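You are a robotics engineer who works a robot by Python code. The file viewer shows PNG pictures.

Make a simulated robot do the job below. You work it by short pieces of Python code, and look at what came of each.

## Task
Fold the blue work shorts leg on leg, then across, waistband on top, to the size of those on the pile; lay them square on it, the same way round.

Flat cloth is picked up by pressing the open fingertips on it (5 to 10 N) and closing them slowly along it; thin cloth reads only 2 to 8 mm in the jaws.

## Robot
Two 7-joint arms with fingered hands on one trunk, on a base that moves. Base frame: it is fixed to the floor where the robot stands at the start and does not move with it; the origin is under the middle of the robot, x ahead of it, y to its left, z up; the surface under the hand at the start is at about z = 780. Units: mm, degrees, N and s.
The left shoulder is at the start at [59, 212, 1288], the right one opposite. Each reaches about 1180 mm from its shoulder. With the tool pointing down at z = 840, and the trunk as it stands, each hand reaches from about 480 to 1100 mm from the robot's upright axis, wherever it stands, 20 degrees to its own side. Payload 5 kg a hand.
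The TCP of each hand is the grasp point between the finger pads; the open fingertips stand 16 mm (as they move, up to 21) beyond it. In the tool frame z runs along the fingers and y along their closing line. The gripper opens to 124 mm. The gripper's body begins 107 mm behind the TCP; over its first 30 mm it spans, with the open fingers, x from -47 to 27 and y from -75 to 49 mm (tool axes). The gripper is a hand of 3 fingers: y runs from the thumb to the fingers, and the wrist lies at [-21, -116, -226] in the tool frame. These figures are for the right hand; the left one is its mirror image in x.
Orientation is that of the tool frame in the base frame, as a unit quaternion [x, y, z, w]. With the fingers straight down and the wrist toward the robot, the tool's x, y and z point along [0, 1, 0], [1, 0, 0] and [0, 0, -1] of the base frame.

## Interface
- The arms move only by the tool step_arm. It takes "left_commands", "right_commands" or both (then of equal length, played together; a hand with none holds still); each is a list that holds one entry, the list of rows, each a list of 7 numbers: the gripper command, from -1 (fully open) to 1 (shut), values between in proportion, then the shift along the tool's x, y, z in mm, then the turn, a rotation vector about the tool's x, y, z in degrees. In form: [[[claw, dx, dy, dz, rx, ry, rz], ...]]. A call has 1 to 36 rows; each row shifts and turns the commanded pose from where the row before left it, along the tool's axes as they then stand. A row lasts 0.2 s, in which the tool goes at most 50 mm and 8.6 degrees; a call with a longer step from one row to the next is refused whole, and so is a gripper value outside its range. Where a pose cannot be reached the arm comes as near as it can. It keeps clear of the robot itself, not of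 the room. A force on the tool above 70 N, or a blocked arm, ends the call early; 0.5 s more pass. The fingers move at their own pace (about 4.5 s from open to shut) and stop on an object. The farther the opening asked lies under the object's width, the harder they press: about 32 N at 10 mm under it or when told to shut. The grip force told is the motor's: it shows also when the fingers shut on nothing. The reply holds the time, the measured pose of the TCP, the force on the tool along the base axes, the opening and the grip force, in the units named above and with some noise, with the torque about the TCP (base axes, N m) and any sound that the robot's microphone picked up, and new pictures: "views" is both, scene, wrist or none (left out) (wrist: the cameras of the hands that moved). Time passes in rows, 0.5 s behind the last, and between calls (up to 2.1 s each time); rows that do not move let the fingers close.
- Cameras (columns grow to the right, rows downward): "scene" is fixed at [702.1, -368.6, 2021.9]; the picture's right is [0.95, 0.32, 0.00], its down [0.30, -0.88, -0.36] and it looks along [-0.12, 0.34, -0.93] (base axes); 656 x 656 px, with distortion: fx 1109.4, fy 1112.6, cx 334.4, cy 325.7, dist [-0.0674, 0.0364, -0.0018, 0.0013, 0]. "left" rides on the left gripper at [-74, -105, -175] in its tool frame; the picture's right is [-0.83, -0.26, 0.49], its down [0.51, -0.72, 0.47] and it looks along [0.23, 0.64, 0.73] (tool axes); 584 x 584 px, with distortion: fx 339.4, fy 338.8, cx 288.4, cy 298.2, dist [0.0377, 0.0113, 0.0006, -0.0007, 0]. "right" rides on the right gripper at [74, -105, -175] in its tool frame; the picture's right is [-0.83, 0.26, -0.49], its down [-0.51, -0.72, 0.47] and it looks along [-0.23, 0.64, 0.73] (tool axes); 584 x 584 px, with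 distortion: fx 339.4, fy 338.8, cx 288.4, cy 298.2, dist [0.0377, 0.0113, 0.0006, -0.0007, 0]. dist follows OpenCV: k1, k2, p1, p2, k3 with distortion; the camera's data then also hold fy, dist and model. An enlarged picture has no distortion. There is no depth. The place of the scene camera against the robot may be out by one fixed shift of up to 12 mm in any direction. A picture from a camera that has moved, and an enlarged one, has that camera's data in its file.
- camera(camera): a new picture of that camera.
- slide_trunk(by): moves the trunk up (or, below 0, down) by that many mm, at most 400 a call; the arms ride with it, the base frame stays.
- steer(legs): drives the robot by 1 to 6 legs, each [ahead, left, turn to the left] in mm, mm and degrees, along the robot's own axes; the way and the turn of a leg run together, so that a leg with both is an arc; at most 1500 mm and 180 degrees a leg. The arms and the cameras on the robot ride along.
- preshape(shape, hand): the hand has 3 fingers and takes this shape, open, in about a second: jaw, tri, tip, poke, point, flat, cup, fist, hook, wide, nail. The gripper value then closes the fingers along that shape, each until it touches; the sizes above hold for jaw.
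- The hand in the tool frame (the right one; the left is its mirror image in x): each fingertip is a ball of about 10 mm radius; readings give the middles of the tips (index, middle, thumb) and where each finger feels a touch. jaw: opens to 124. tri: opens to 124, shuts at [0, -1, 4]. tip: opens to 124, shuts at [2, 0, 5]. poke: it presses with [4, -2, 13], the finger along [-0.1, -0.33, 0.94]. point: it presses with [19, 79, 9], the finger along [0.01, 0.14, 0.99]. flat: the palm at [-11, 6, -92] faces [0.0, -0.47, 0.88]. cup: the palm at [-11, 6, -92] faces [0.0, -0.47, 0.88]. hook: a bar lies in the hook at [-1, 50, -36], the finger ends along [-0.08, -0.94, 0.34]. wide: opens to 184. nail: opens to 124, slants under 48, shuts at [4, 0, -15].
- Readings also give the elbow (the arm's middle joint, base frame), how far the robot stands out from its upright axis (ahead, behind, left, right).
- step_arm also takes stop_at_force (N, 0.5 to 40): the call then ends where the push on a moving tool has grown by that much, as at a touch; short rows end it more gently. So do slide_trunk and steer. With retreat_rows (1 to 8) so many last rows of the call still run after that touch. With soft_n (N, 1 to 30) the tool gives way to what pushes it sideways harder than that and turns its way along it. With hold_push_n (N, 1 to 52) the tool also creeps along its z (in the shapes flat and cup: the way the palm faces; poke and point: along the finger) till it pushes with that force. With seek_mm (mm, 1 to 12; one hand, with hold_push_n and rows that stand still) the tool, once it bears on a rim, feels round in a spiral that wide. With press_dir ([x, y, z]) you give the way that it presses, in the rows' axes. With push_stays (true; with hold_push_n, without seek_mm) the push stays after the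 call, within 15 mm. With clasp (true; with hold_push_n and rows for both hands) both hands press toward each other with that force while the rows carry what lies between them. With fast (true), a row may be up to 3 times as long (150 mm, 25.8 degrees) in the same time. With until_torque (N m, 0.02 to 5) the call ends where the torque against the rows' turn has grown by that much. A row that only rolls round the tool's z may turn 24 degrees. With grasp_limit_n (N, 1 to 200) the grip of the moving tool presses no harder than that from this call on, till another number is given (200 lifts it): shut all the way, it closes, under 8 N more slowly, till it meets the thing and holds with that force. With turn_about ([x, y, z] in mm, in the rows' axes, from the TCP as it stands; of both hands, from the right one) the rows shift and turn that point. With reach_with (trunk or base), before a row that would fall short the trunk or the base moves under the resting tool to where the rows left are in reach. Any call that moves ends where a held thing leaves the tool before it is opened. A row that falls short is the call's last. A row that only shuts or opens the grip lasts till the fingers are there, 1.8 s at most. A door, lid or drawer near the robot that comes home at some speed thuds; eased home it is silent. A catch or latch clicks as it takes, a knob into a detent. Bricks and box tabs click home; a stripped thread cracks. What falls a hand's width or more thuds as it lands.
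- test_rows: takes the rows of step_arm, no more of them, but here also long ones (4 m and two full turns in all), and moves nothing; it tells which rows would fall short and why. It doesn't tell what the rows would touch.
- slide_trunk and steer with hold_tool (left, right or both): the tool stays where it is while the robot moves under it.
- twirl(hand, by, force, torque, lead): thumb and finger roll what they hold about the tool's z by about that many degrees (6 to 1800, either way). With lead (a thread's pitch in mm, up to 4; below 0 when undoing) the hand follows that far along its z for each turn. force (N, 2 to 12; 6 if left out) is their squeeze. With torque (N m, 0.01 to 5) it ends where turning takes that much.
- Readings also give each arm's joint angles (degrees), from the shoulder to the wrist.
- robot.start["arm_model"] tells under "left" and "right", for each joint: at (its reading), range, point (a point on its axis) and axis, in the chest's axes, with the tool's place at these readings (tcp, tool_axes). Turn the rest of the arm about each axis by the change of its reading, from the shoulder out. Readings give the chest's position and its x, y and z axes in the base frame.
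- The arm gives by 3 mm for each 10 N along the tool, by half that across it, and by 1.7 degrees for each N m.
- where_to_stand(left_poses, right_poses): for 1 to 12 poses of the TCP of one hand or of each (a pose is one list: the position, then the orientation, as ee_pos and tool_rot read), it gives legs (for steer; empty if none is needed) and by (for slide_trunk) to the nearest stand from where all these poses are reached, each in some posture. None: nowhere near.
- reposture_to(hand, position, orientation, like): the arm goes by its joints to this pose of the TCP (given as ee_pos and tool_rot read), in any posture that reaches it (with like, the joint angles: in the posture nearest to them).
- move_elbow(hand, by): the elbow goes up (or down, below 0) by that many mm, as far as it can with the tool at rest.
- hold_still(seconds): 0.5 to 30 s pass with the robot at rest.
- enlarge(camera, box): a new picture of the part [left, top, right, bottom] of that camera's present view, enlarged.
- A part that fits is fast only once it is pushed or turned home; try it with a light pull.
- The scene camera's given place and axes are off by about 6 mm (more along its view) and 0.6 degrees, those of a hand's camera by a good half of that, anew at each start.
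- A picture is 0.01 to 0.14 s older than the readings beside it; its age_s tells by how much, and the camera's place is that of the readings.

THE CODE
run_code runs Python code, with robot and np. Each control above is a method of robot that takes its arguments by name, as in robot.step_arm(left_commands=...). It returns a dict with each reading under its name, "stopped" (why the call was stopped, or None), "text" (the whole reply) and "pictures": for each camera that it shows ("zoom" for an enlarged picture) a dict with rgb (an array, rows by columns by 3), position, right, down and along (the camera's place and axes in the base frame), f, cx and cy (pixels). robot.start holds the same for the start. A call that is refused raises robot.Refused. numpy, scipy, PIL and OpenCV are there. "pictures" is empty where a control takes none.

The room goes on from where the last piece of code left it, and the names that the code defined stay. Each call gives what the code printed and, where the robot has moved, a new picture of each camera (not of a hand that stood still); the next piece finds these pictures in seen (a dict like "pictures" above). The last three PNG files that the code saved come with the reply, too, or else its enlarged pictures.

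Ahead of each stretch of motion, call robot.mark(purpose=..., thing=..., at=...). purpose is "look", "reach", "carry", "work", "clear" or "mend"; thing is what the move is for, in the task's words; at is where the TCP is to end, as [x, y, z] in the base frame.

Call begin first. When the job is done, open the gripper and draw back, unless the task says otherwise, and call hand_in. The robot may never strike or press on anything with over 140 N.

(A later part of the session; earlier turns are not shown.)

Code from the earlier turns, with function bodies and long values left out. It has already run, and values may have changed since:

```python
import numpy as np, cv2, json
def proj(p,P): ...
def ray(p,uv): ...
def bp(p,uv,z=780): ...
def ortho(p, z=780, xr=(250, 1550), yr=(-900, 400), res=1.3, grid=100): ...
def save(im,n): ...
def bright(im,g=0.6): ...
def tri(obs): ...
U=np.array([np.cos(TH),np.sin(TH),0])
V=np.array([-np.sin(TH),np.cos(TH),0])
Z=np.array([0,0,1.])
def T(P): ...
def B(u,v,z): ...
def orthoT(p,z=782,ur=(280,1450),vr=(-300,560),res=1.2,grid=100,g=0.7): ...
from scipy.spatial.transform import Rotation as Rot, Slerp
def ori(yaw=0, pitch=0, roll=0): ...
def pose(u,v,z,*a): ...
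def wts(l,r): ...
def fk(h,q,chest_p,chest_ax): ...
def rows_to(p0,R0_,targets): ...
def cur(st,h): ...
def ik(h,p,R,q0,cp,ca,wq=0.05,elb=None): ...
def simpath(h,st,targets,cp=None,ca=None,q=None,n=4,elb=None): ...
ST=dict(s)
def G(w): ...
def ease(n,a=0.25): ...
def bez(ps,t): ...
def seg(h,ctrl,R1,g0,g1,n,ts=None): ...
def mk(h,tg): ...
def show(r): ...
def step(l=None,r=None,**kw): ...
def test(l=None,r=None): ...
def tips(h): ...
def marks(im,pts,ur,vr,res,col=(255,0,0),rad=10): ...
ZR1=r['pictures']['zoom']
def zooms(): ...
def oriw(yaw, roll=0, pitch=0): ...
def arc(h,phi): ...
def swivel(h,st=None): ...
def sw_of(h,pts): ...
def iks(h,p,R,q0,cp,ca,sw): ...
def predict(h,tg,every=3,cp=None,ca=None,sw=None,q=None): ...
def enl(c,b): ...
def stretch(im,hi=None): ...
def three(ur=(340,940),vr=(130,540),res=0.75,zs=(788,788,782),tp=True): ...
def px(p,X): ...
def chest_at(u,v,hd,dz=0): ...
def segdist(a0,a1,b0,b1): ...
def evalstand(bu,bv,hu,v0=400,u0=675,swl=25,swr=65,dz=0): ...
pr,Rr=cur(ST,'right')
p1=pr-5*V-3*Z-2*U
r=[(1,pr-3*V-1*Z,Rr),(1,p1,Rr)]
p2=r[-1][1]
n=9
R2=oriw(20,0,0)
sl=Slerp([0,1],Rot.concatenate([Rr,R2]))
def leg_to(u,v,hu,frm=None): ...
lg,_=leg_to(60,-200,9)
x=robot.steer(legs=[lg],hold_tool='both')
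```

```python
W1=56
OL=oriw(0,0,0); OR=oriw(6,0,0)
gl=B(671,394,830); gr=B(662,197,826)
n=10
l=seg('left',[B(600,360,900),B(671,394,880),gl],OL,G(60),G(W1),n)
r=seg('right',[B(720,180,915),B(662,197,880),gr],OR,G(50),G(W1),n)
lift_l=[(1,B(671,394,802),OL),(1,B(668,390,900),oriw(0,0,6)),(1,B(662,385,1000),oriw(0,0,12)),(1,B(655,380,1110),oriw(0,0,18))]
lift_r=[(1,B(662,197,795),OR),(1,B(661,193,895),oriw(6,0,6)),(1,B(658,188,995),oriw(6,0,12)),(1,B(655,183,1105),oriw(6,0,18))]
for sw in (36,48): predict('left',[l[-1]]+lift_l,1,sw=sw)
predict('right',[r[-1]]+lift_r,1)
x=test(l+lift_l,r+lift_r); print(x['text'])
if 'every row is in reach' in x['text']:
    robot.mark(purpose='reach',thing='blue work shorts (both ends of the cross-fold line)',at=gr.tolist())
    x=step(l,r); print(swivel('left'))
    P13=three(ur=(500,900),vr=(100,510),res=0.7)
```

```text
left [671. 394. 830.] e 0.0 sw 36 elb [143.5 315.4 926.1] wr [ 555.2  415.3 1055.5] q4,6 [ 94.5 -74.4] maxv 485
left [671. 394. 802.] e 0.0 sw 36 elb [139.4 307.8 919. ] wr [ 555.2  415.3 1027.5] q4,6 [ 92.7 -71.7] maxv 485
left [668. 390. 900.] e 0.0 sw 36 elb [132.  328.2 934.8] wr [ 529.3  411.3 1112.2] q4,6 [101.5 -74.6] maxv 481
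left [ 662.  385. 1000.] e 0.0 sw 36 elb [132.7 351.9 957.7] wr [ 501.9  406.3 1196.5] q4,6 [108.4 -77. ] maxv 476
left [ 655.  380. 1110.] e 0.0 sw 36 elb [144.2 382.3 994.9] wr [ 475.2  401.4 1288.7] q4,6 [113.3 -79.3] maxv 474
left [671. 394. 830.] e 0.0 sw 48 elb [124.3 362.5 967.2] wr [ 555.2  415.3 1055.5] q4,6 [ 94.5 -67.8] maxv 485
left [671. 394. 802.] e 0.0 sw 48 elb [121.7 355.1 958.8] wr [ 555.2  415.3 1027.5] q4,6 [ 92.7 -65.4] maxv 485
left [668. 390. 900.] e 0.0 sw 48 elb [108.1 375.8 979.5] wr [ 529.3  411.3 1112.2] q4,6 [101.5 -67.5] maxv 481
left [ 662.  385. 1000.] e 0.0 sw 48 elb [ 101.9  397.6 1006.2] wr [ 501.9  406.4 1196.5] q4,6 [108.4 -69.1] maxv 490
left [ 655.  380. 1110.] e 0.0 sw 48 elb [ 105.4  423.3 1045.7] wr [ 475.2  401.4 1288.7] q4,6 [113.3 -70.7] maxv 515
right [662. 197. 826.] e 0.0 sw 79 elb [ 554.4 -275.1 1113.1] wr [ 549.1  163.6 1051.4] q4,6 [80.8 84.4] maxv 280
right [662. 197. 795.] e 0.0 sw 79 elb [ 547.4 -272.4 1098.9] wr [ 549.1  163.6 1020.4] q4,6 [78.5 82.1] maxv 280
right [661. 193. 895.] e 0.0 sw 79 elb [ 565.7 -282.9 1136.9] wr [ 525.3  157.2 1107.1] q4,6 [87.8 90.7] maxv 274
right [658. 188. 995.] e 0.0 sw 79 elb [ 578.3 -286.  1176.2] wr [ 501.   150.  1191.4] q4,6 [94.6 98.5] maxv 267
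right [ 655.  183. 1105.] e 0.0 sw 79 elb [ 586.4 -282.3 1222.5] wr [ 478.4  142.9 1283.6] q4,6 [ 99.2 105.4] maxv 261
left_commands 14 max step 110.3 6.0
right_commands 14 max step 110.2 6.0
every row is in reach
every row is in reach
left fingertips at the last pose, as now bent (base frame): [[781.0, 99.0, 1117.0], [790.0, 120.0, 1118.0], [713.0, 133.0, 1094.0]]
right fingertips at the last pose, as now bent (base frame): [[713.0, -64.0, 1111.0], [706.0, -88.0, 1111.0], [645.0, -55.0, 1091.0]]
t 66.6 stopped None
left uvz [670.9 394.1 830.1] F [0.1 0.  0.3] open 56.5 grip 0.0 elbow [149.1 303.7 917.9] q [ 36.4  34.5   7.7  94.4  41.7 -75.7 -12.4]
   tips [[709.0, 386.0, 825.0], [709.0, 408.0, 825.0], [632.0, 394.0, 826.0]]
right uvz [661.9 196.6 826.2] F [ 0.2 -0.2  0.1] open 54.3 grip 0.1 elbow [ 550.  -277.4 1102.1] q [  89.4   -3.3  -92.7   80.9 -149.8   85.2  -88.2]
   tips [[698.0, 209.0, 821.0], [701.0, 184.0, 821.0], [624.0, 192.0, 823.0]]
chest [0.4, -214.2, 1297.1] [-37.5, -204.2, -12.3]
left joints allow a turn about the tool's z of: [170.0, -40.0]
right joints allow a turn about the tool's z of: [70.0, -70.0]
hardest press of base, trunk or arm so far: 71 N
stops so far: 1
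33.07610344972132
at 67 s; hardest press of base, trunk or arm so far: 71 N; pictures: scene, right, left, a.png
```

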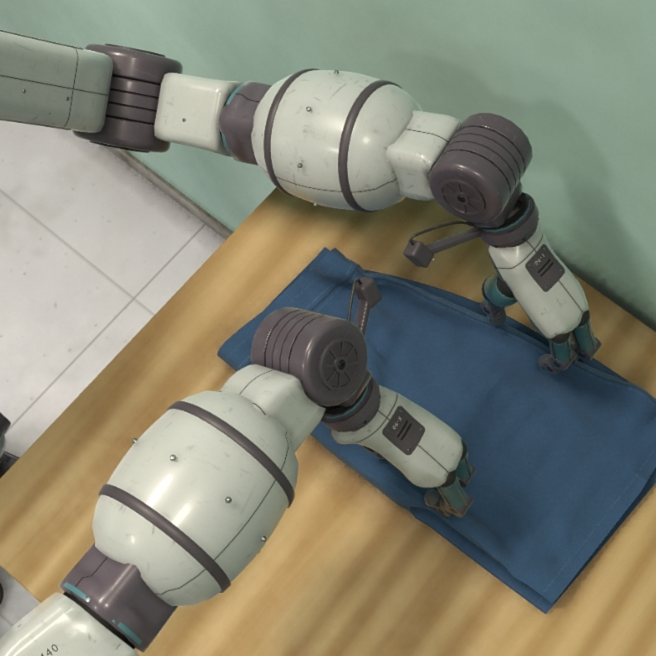

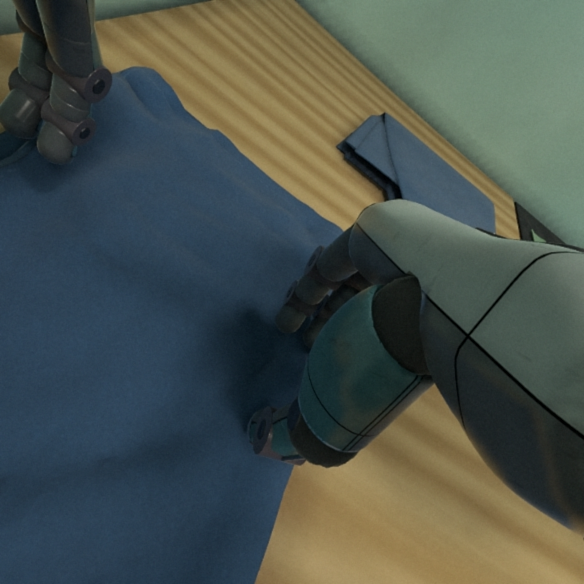

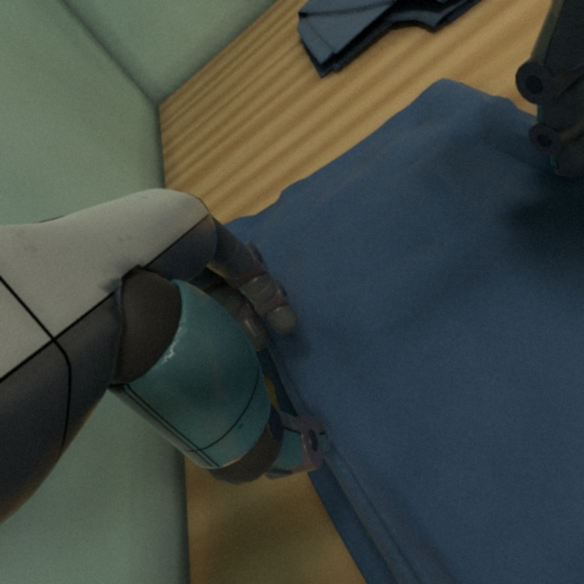

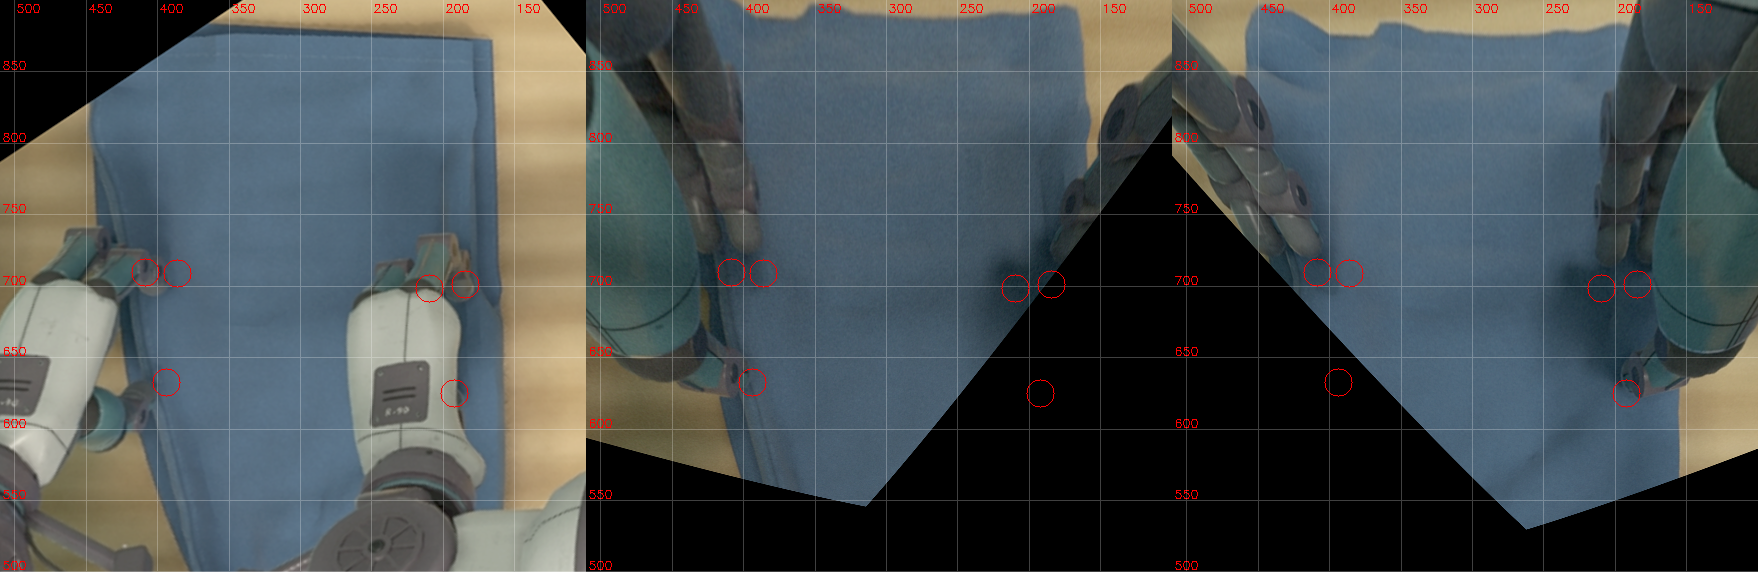

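```python
pl,Rl=cur(ST,'left'); pr,Rr=cur(ST,'right')
l=seg('left',[B(671,384,809)],Rl,G(W1),G(W1),4); r=seg('right',[B(662,195,802)],Rr,G(W1),G(W1),4)
x=test(l,r)
robot.mark(purpose='reach',thing='blue work shorts (pinch the cross-fold line)',at=B(662,195,794).tolist())
x=step(l,r)
l=[(G(W1),)+cur(ST,'left')]*6; r=[(G(W1),)+cur(ST,'right')]*6
x=step(l,r,hold_push_n=8)
if min(ST['left_force'][2],ST['right_force'][2])>4.5:
    pl,Rl=cur(ST,'left'); pr,Rr=cur(ST,'right')
    ws=[52,48,44,40,36,32,28,24,20,16,0,0,0,0,0,0]
    x=step([(G(w),pl,Rl) for w in ws],[(G(w),pr,Rr) for w in ws],hold_push_n=8)
    zooms()
```

```text
left_commands 4 max step 7.1 0.0
right_commands 4 max step 7.3 0.0
every row is in reach
t 67.7 stopped None
left uvz [670.9 383.7 808.8] F [ 0.1 -0.1  0.4] open 56.5 grip 0.0 elbow [145.3 291.5 908.1] q [ 35.4  32.9   7.5  94.2  40.3 -74.2 -12.8]
   tips [[709.0, 376.0, 804.0], [709.0, 398.0, 804.0], [632.0, 383.0, 805.0]]
right uvz [662.8 195.6 802.3] F [-0.  -0.2  0.3] open 54.3 grip 0.1 elbow [ 545.1 -276.1 1092. ] q [  88.2   -3.5  -94.    79.3 -150.8   83.4  -87.7]
   tips [[699.0, 208.0, 797.0], [702.0, 183.0, 797.0], [625.0, 191.0, 799.0]]
chest [0.4, -214.1, 1297.0] [-37.5, -204.2, -12.3]
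left joints allow a turn about the tool's z of: [170.0, -40.0]
right joints allow a turn about the tool's z of: [70.0, -70.0]
hardest press of base, trunk or arm so far: 71 N
stops so far: 1
t 69.4 stopped None
left uvz [670.7 383.2 800.2] F [1.1 0.3 7.1] open 56.1 grip 0.0 elbow [143.9 289.  906. ] q [ 35.   32.6   7.3  93.5  40.  -73.2 -13.2]
   tips [[709.0, 375.0, 796.0], [709.0, 398.0, 796.0], [633.0, 383.0, 797.0]]
right uvz [661.4 195.4 795. ] F [ 0.9 -1.2  8.2] open 55.4 grip 0.0 elbow [ 543.9 -275.5 1089. ] q [  87.8   -3.6  -94.4   78.7 -151.    82.6  -87.6]
   tips [[697.0, 207.0, 791.0], [701.0, 184.0, 790.0], [624.0, 191.0, 792.0]]
chest [-1.0, -215.0, 1297.0] [-37.5, -204.2, -12.4]
left_mean force: [0.37, -0.2, 3.95]
right_mean force: [0.61, -0.49, 4.88]
left joints allow a turn about the tool's z of: [170.0, -40.0]
right joints allow a turn about the tool's z of: [70.0, -70.0]
hardest press of base, trunk or arm so far: 71 N
stops so far: 1
t 76.3 stopped None
left uvz [671.6 383.7 798.8] F [ 1.5 -0.9  7.8] open 10.3 grip 31.7 elbow [144.7 290.  906.8] q [ 35.1  32.7   7.2  93.2  40.  -73.  -13.3]
   tips [[686.0, 376.0, 795.0], [685.0, 398.0, 795.0], [664.0, 383.0, 798.0]]
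right uvz [662.6 196.1 794.6] F [2.3 1.3 9. ] open 8.4 grip 32.1 elbow [ 543.9 -275.5 1089. ] q [  87.9   -3.7  -94.6   78.6 -151.3   82.5  -87.4]
   tips [[674.0, 207.0, 790.0], [677.0, 182.0, 790.0], [652.0, 197.0, 794.0]]
chest [-1.1, -215.0, 1297.0] [-37.5, -204.2, -12.4]
left_mean force: [0.55, -0.76, 7.74]
right_mean force: [1.2, 0.44, 7.91]
left joints allow a turn about the tool's z of: [170.0, -40.0]
right joints allow a turn about the tool's z of: [70.0, -70.0]
hardest press of base, trunk or arm so far: 71 N
stops so far: 1
at 76 s; hardest press of base, trunk or arm so far: 71 N; pictures: scene, right, left, z.png
```

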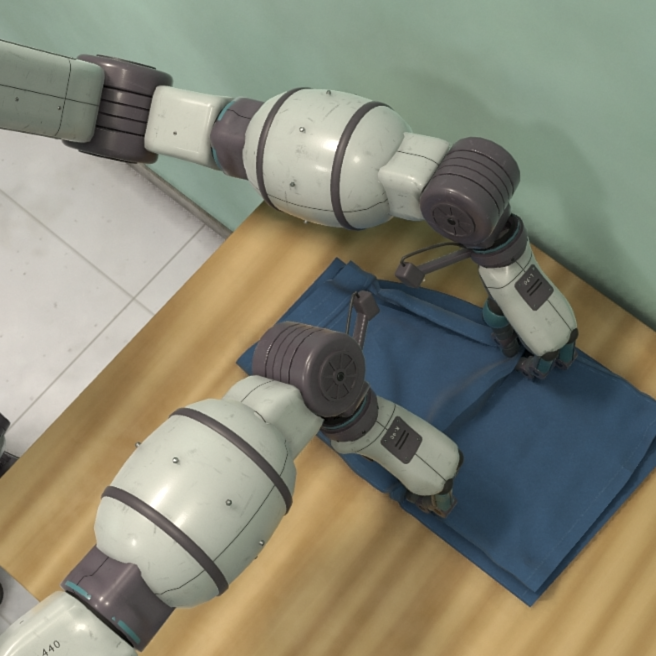

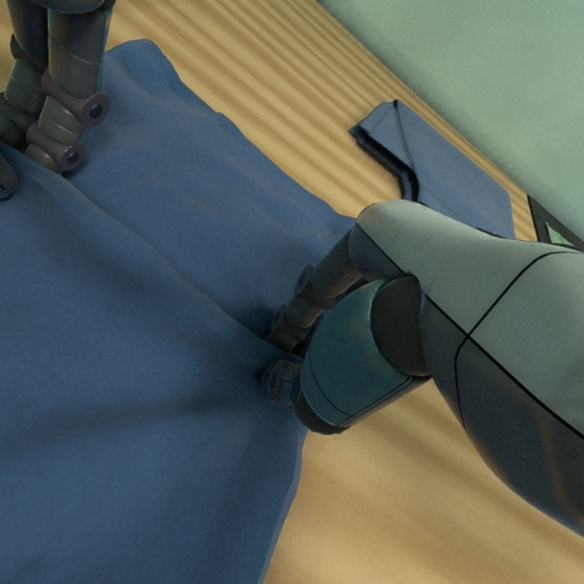

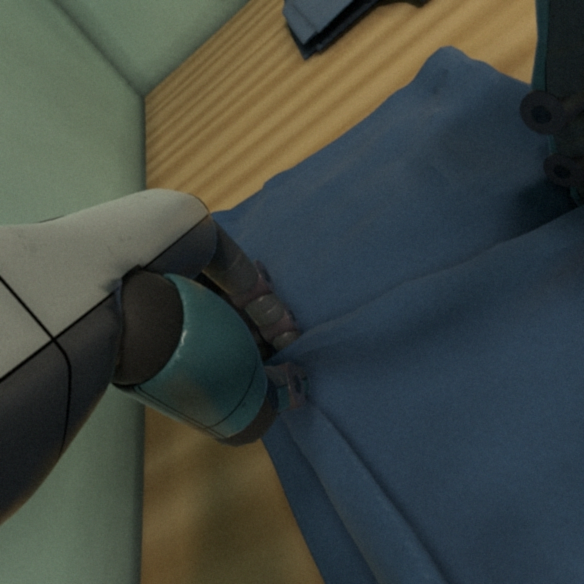

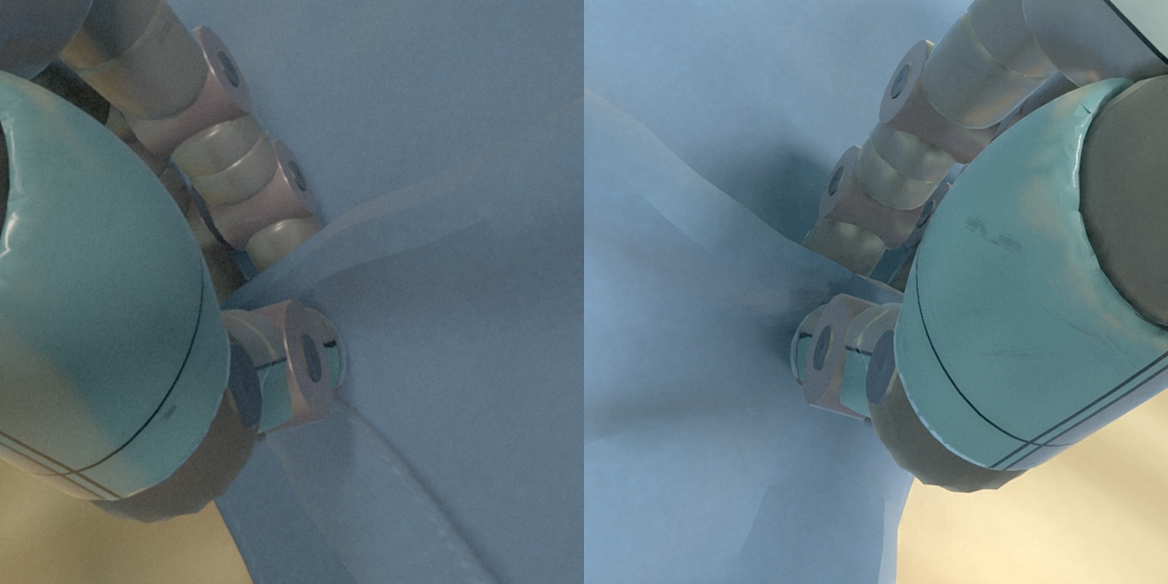

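```python
show(ST)
a=enl('scene',[310,230,550,470]); b=enl('left',[230,344,470,584])
save(stretch(a['rgb'],150),'z1.png'); save(stretch(b['rgb']),'z2.png')
P14=three(ur=(380,900),vr=(100,510),res=0.7)
```

```text
t 76.3 stopped None
left uvz [671.6 383.7 798.8] F [ 1.5 -0.9  7.8] open 10.3 grip 31.7 elbow [144.7 290.  906.8] q [ 35.1  32.7   7.2  93.2  40.  -73.  -13.3]
   tips [[686.0, 376.0, 795.0], [685.0, 398.0, 795.0], [664.0, 383.0, 798.0]]
right uvz [662.6 196.1 794.6] F [2.3 1.3 9. ] open 8.4 grip 32.1 elbow [ 543.9 -275.5 1089. ] q [  87.9   -3.7  -94.6   78.6 -151.3   82.5  -87.4]
   tips [[674.0, 207.0, 790.0], [677.0, 182.0, 790.0], [652.0, 197.0, 794.0]]
chest [-1.1, -215.0, 1297.0] [-37.5, -204.2, -12.4]
left_mean force: [0.55, -0.76, 7.74]
right_mean force: [1.2, 0.44, 7.91]
left joints allow a turn about the tool's z of: [170.0, -40.0]
right joints allow a turn about the tool's z of: [70.0, -70.0]
hardest press of base, trunk or arm so far: 71 N
stops so far: 1
at 79 s; hardest press of base, trunk or arm so far: 71 N; pictures: z1.png, z2.png, a.png
```

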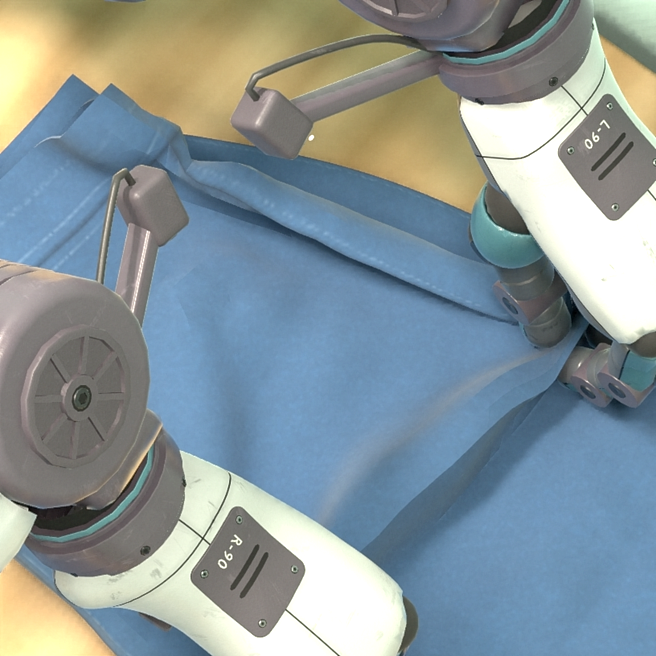

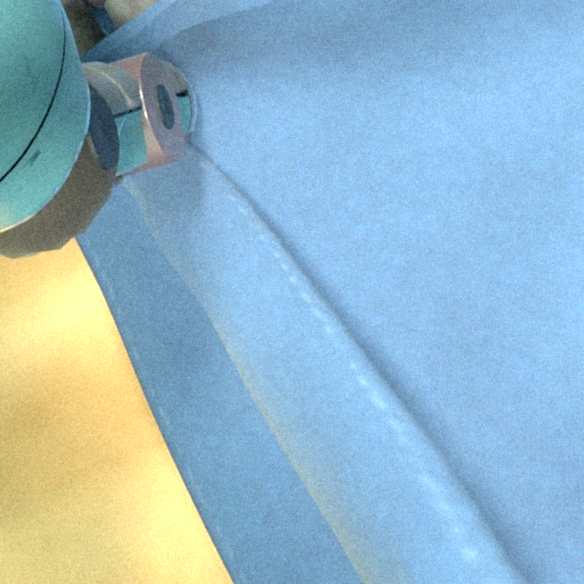

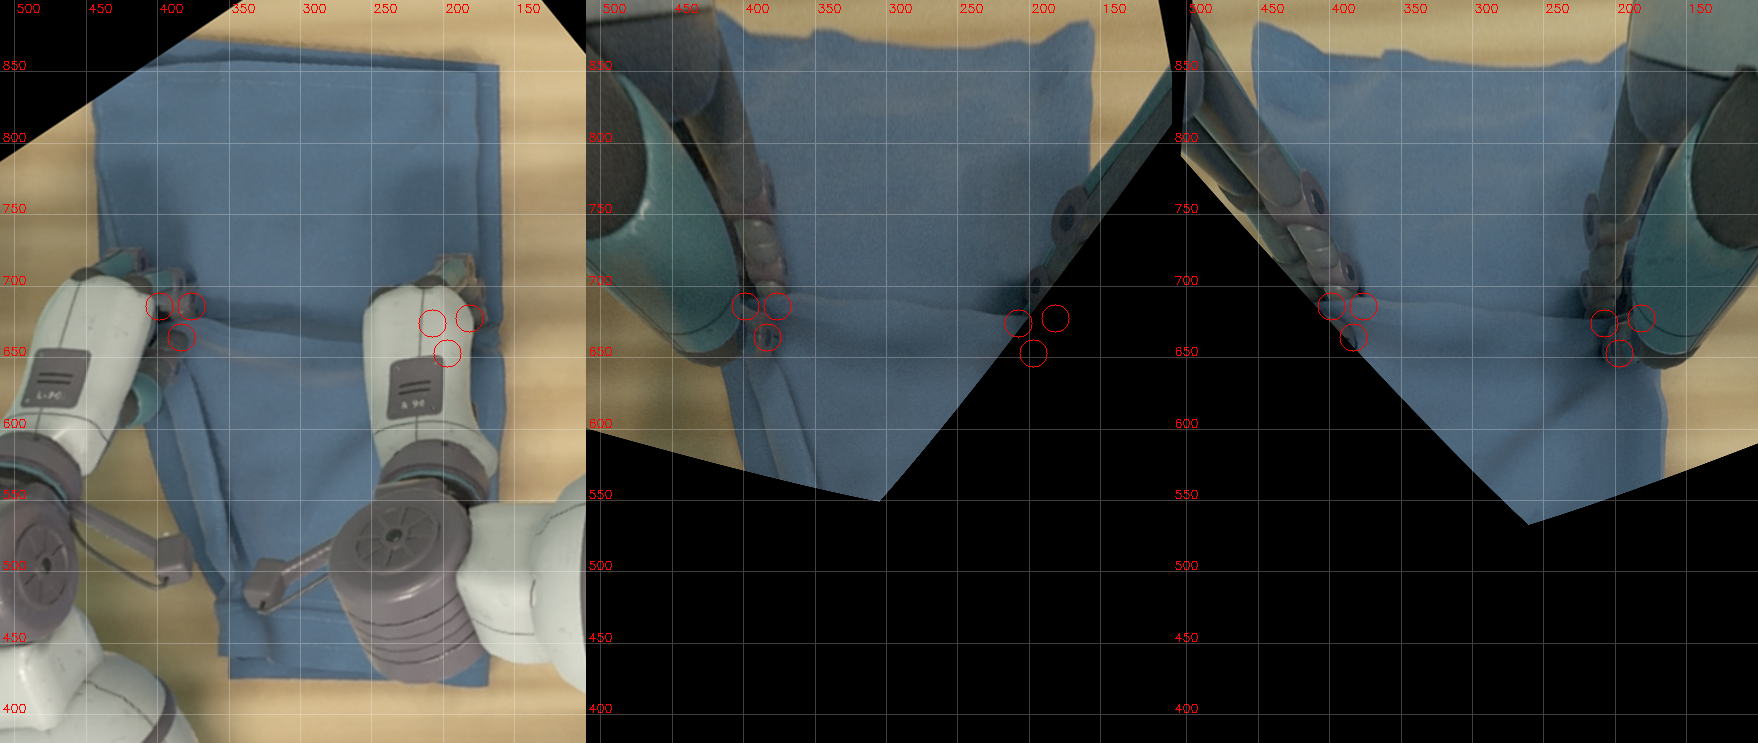

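```python
n=9
l=seg('left',[B(671,384,850),B(668,381,920)],oriw(1,0,6),1,1,n)
r=seg('right',[B(662,195,846),B(663,191,916)],oriw(7,0,6),1,1,n)
x=test(l,r)
if 'every row is in reach' in x['text']:
    robot.mark(purpose='work',thing='blue work shorts (fold across by lifting the fold line)',at=r[-1][1].tolist())
    x=step(l,r); print(swivel('left'))
```

```text
left_commands 9 max step 17.8 0.8
right_commands 9 max step 17.8 0.8
every row is in reach
t 82.8 stopped None
left uvz [668.4 381.4 915. ] F [-0.  -1.9 -0.9] open 4.4 grip 32.3 elbow [148.6 310.9 922.9] q [ 36.8  35.4  10.9 103.3  42.2 -79.3  -7.4]
   tips [[682.0, 371.0, 912.0], [679.0, 398.0, 913.0], [661.0, 380.0, 913.0]]
right uvz [663.  191.2 911.4] F [ 0.3  1.7 -1.5] open 4.2 grip 32.4 elbow [ 574.7 -284.  1165. ] q [  97.8   -2.   -94.3   88.6 -147.    89.8  -84.7]
   tips [[675.0, 197.0, 908.0], [676.0, 176.0, 908.0], [654.0, 188.0, 909.0]]
chest [1.1, -214.1, 1296.2] [-37.5, -204.2, -12.3]
left joints allow a turn about the tool's z of: [180.0, -40.0]
right joints allow a turn about the tool's z of: [90.0, -70.0]
hardest press of base, trunk or arm so far: 71 N
stops so far: 1
31.455627146995695
at 83 s; hardest press of base, trunk or arm so far: 71 N; pictures: scene, right, left
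```

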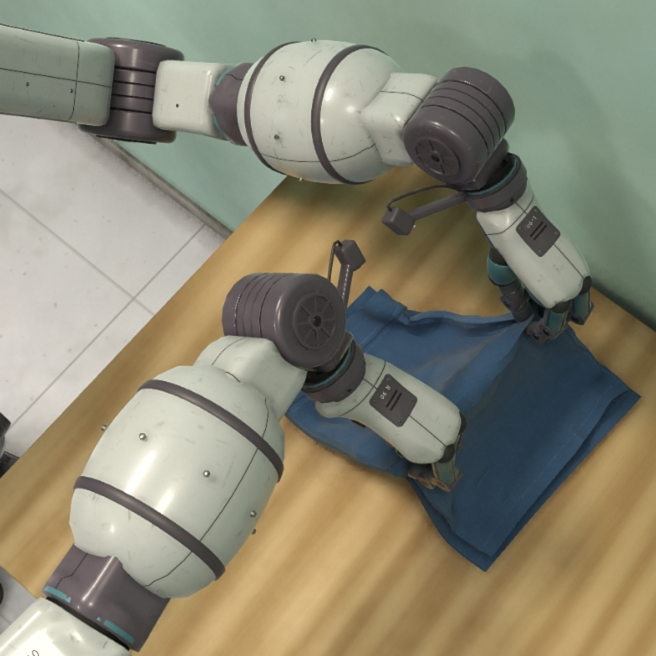

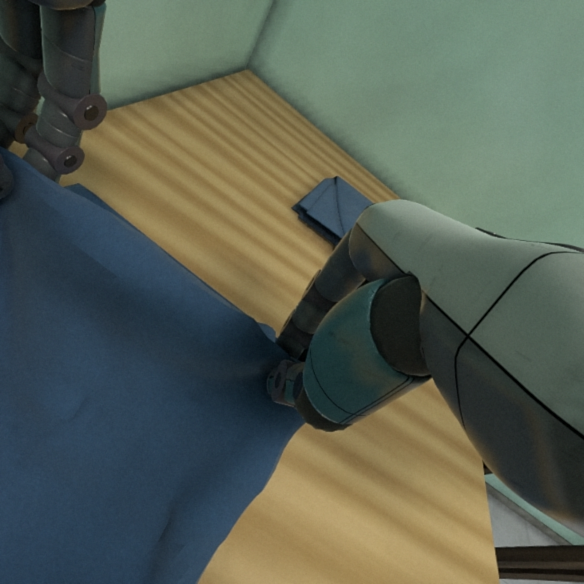

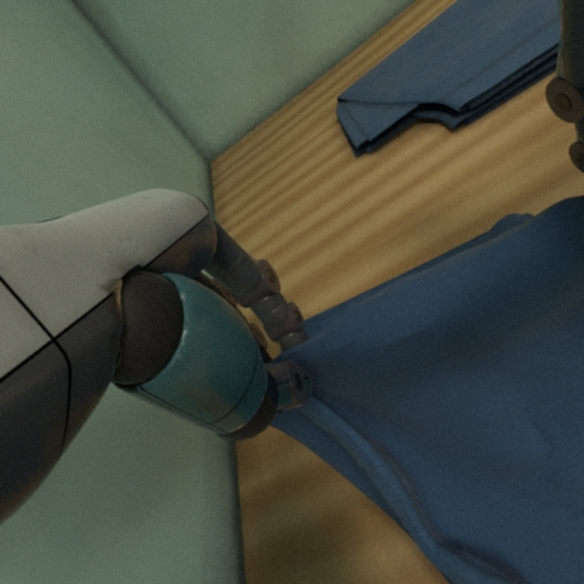

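```python
P15={k:dict(v) for k,v in seen.items()}
ZL15=enl('left',[320,0,584,200]); ZR15=enl('right',[280,160,380,260])
n=12
l=seg('left',[B(660,376,1010),B(640,368,1108)],oriw(2,0,16),1,1,n)
r=seg('right',[B(660,189,1006),B(645,181,1104)],oriw(8,0,16),1,1,n)
print(predict('left',l,6,sw=36))
x=test(l,r)
if 'every row is in reach' in x['text']:
    robot.mark(purpose='work',thing='blue work shorts (fold across by lifting the fold line)',at=r[-1][1].tolist())
    x=step(l,r); print(swivel('left'),swivel('right'))
    a=enl('scene',[330,230,630,530]); save(stretch(a['rgb'],170),'z1.png')
```

```text
left [667.9 381.  921.1] e 0.0 sw 36 elb [137.  332.5 938.6] wr [ 529.1  399.3 1133.5] q4,6 [103.8 -76.9] maxv 469
left [ 654.1  374.  1030.3] e 0.0 sw 36 elb [138.1 359.3 965.4] wr [ 494.   390.5 1227.3] q4,6 [111.8 -80.6] maxv 460
left [ 640.  368. 1108.] e 0.0 sw 36 elb [141.7 380.7 991. ] wr [ 465.9  383.3 1292.9] q4,6 [116.4 -82.8] maxv 473
472.7460541478193
left_commands 12 max step 20.0 1.1
right_commands 12 max step 19.8 1.1
every row is in reach
t 86.1 stopped None
left uvz [ 638.9  368.1 1107.2] F [ 0.2 -1.2 -1.4] open 1.3 grip 32.2 elbow [173.9 345.3 962.1] q [ 43.1  39.5  17.9 116.3  48.1 -88.8  -0.5]
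   tips [[650.0, 355.0, 1106.0], [648.0, 385.0, 1105.0], [632.0, 367.0, 1103.0]]
right uvz [ 644.7  180.2 1103. ] F [ 0.1  0.8 -1.7] open 4.2 grip 31.6 elbow [ 593.4 -292.9 1313.1] q [ 115.6   -0.6  -92.8  100.7 -139.2   97.2  -80. ]
   tips [[657.0, 186.0, 1102.0], [658.0, 166.0, 1101.0], [637.0, 177.0, 1099.0]]
chest [1.0, -214.0, 1296.4] [-37.5, -204.2, -12.3]
left joints allow a turn about the tool's z of: [190.0, -50.0]
right joints allow a turn about the tool's z of: [270.0, -80.0]
hardest press of base, trunk or arm so far: 71 N
stops so far: 1
27.274544542797837 94.21035111377205
at 86 s; hardest press of base, trunk or arm so far: 71 N; pictures: scene, right, left, z1.png
```

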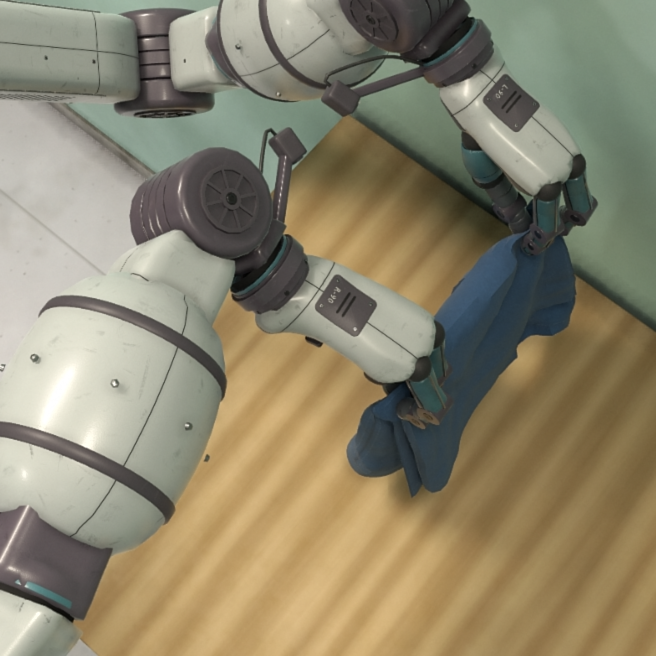

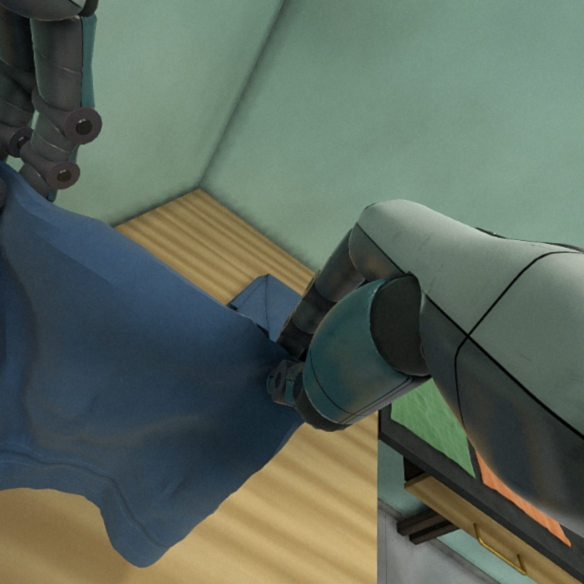

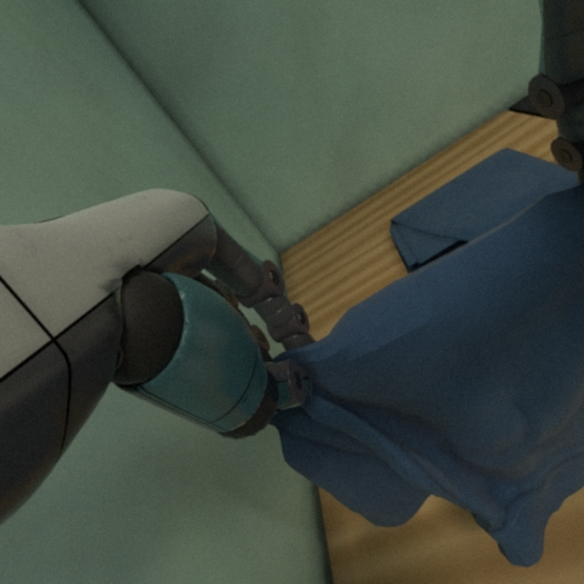

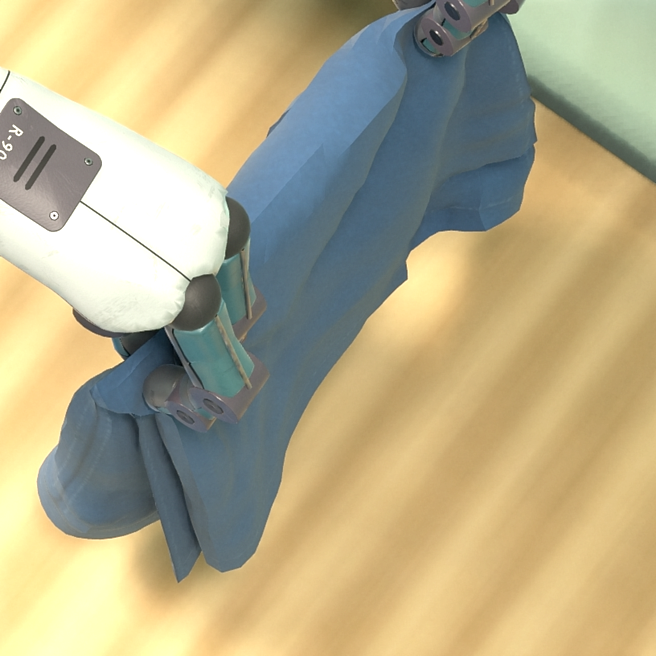

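```python
P16={k:dict(v) for k,v in seen.items()}
ZL16=enl('left',[370,100,584,314]); ZR16=enl('right',[210,250,320,360])
save(np.hstack([bright(ZL15['rgb'][:442]),bright(ZR15['rgb'][:442])]),'z1.png'); save(np.hstack([bright(ZL16['rgb']),bright(ZR16['rgb'])]),'z2.png')
print(ZL15['rgb'].shape,ZR15['rgb'].shape,ZL16['rgb'].shape)
ur=(930,1280);vr=(-110,290)
save(np.hstack([orthoT(ZL15,814,ur,vr,0.7,50),orthoT(ZL16,814,ur,vr,0.7,50),orthoT(ZR1,802,ur,vr,0.7,50)]),'a.png')
```

```text
(584, 584, 3) (584, 584, 3) (584, 584, 3)
at 88 s; hardest press of base, trunk or arm so far: 71 N; pictures: z1.png, z2.png, a.png
```

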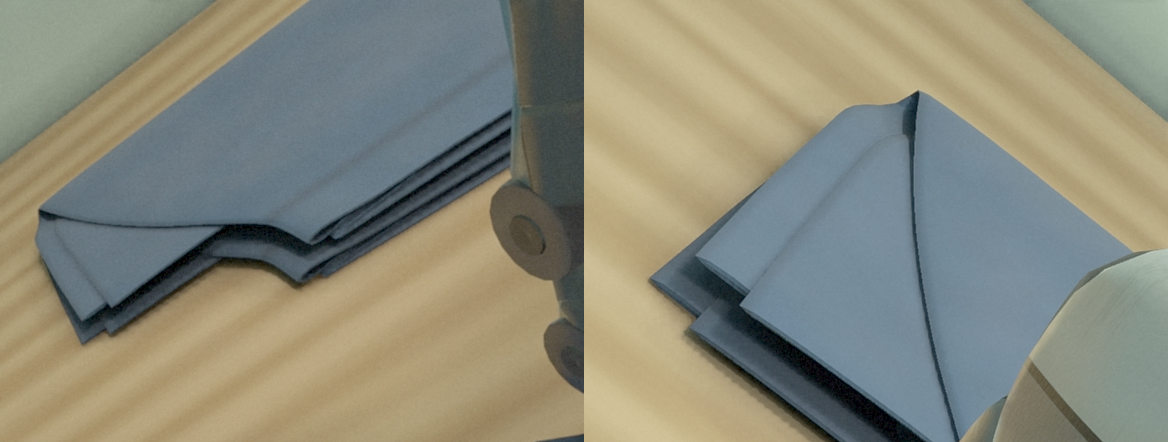

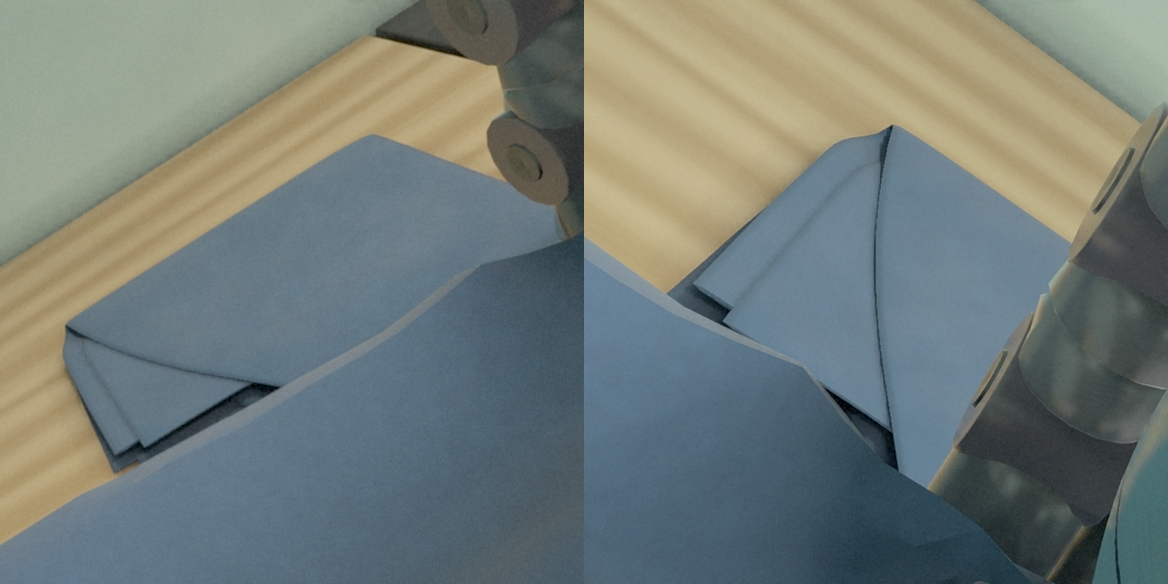

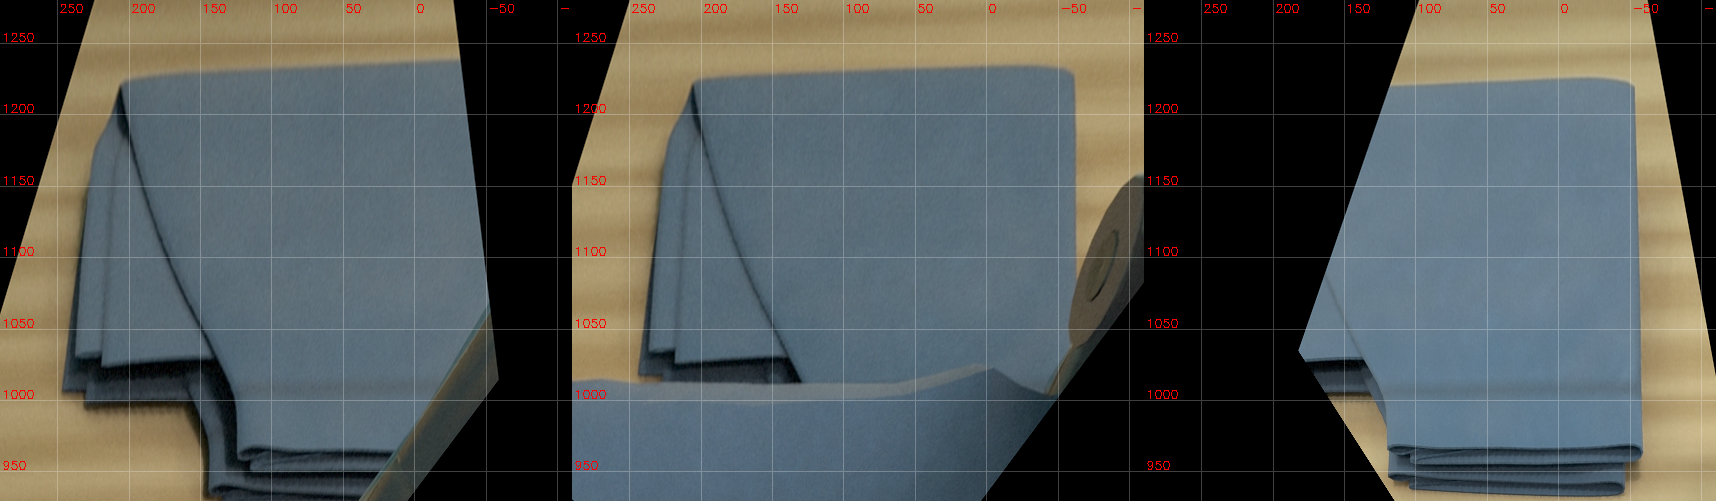

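```python
l1,f1=leg_to(115,-398,9); l2,f2=leg_to(385,-402,9,f1); print(l1,l2)
robot.mark(purpose='carry',thing='blue work shorts (to the pile)',at=B(988,-14,1103).tolist())
x=robot.steer(legs=[l1,l2]); ST.update(x); show(x); print(swivel('left'),swivel('right'), T(np.r_[x['robot x, y, heading'][:2],0]))
P17={k:robot.camera(camera=k)['pictures'][k] for k in ('left','right')}
save(np.hstack([bright(P17['left']['rgb']),bright(P17['right']['rgb'])]),'z1.png')
ur=(900,1300);vr=(-130,300)
save(np.hstack([orthoT(P17['left'],814,ur,vr,0.7,50),orthoT(P17['right'],806,ur,vr,0.7,50)]),'a.png')
```

```text
[46.613394688577515, -203.31421549329377, 0.3000000000000007] [266.0501141005263, -46.18805892324291, 0.0]
t 93.0 stopped None
left uvz [ 987.7  172.8 1107.7] F [ 0.  -1.8 -1.3] open 1.3 grip 32.3 elbow [522.2 148.9 961. ] q [ 43.   39.3  18.1 116.3  48.2 -88.6  -0.5]
   tips [[999.0, 160.0, 1107.0], [997.0, 190.0, 1106.0], [981.0, 172.0, 1103.0]]
right uvz [ 993.5  -15.2 1103.8] F [ 0.1  1.1 -1.6] open 4.2 grip 31.8 elbow [ 942.8 -488.7 1312.9] q [ 115.7   -0.6  -93.   101.  -139.6   97.2  -79.7]
   tips [[1006.0, -9.0, 1103.0], [1007.0, -30.0, 1102.0], [986.0, -19.0, 1100.0]]
chest [256.2, -522.0, 1296.4] [219.5, -512.7, -12.3]
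hardest press of base, trunk or arm so far: 71 N
stops so far: 1
27.046776452377333 94.43803108978112 [ 388.7 -400.     0. ]
at 93 s; hardest press of base, trunk or arm so far: 71 N; pictures: scene, right, left, z1.png, a.png
```

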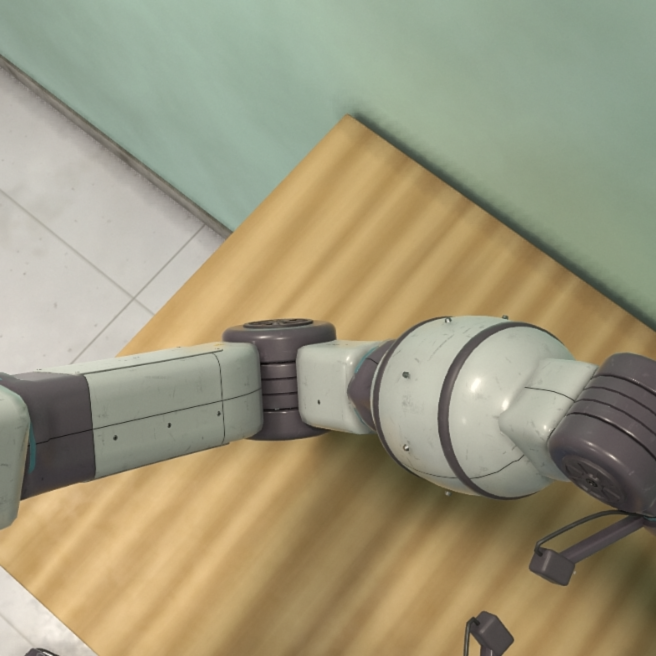

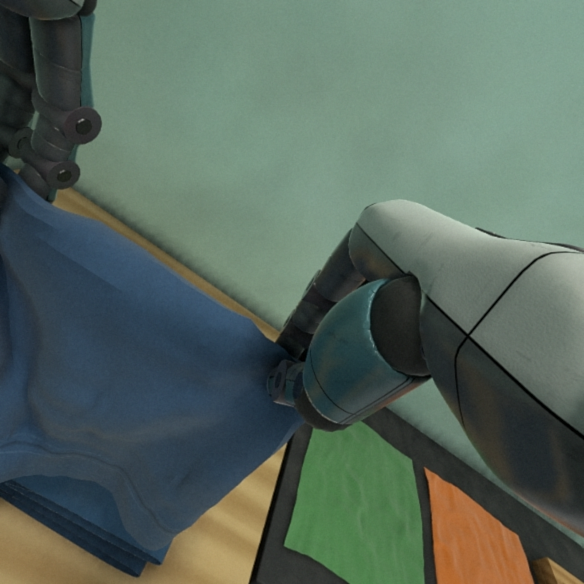

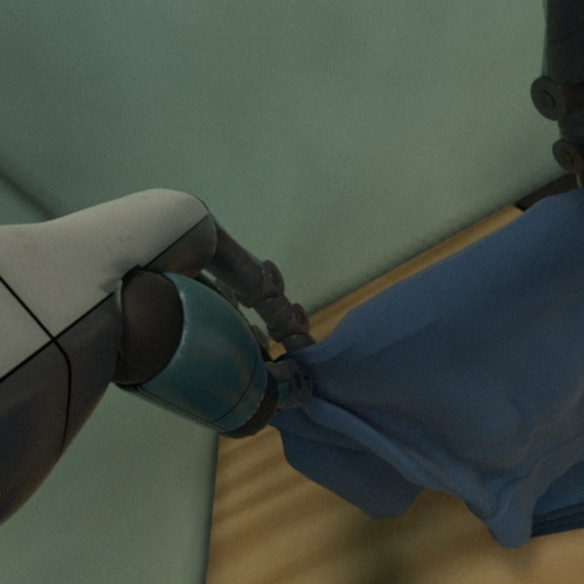

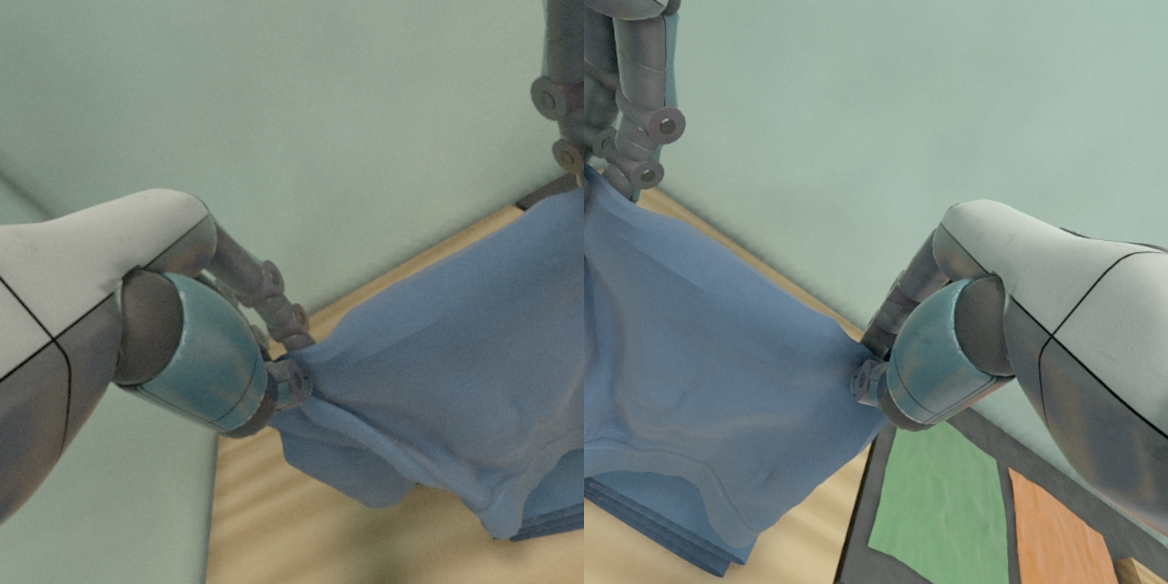

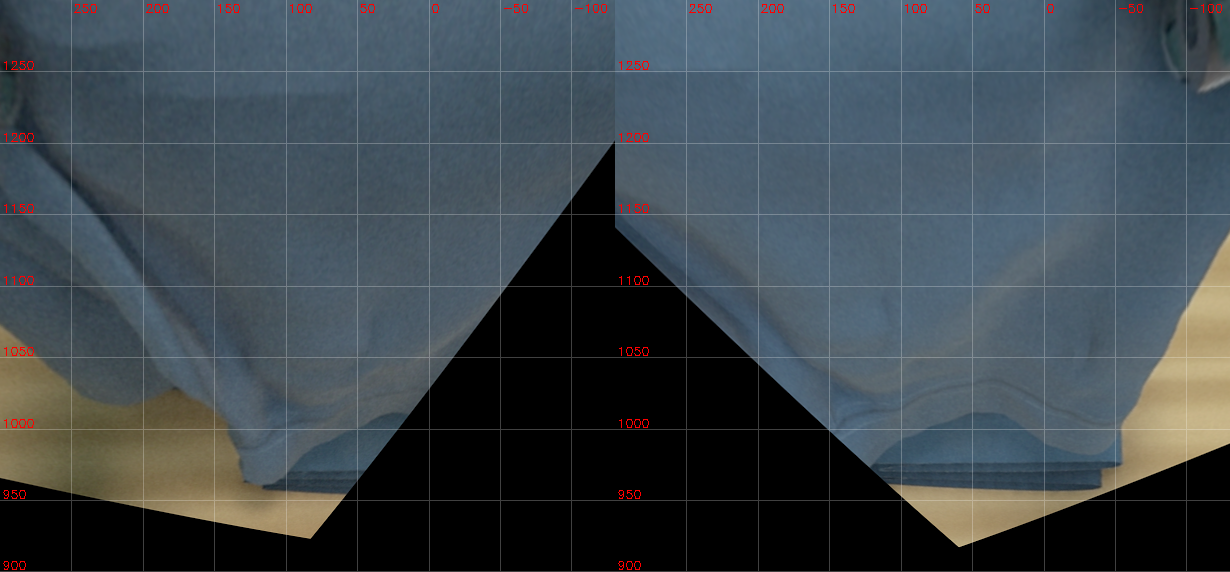

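```python
from scipy.interpolate import PchipInterpolator
pl,Rl=cur(ST,'left'); pr,Rr=cur(ST,'right'); a=T(pr); b=T(pl)
way=np.array([[a[0],a[2]],[984,1070],[990,1048],[1018,1005],[1065,953],[1112,905]])
sd=np.r_[0,np.cumsum(np.linalg.norm(np.diff(way,axis=0),axis=1))]; f=PchipInterpolator(sd/sd[-1],way)
l=[];r=[]
for t in ease(14,0.2):
    u_,z_=f(t); pit=16-19*t; v_=a[1]+(-18-a[1])*min(1,3*t)
    r.append((1,B(u_,v_,z_),oriw(8,0,pit))); l.append((1,B(u_-5.5,v_+187,z_+4),oriw(2.5,0,pit)))
endl=[(1,B(1203,169,838),oriw(2.5,0,-14))]; endr=[(1,B(1208,-18,834),oriw(8,0,-14))]
x=test(l+endl,r+endr)
if 'every row is in reach' in x['text']:
    robot.mark(purpose='carry',thing='blue work shorts (lay on the pile)',at=B(1208,-18,834).tolist())
    x=step(l,r); print(swivel('left'),swivel('right'))
else: print(x['text'])
```

```text
left_commands 15 max step 119.8 11.0
right_commands 15 max step 119.4 11.0
every row is in reach
t 98.6 stopped None
left uvz [1106.5  168.4  909. ] F [-0.  -0.2 -0.3] open 1.1 grip 31.9 elbow [603.4 110.7 961.1] q [ 52.9  33.3  -2.2  88.2  36.9 -84.   -4.6]
   tips [[1117.0, 156.0, 904.0], [1114.0, 185.0, 905.0], [1099.0, 167.0, 907.0]]
right uvz [1112.7  -17.9  904.7] F [-0.   0.3 -0.3] open 4.2 grip 31.7 elbow [ 935.6 -483.7 1204.8] q [ 102.9   -1.3  -96.    73.2 -131.7   75.7  -96.6]
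   tips [[1124.0, -12.0, 900.0], [1125.0, -33.0, 900.0], [1104.0, -22.0, 903.0]]
chest [257.0, -522.4, 1296.2] [219.5, -512.8, -12.3]
left joints allow a turn about the tool's z of: [160.0, -40.0]
right joints allow a turn about the tool's z of: [60.0, -60.0]
hardest press of base, trunk or arm so far: 71 N
stops so far: 1
30.25663832719253 89.15741595847328
at 99 s; hardest press of base, trunk or arm so far: 71 N; pictures: scene, right, left
```

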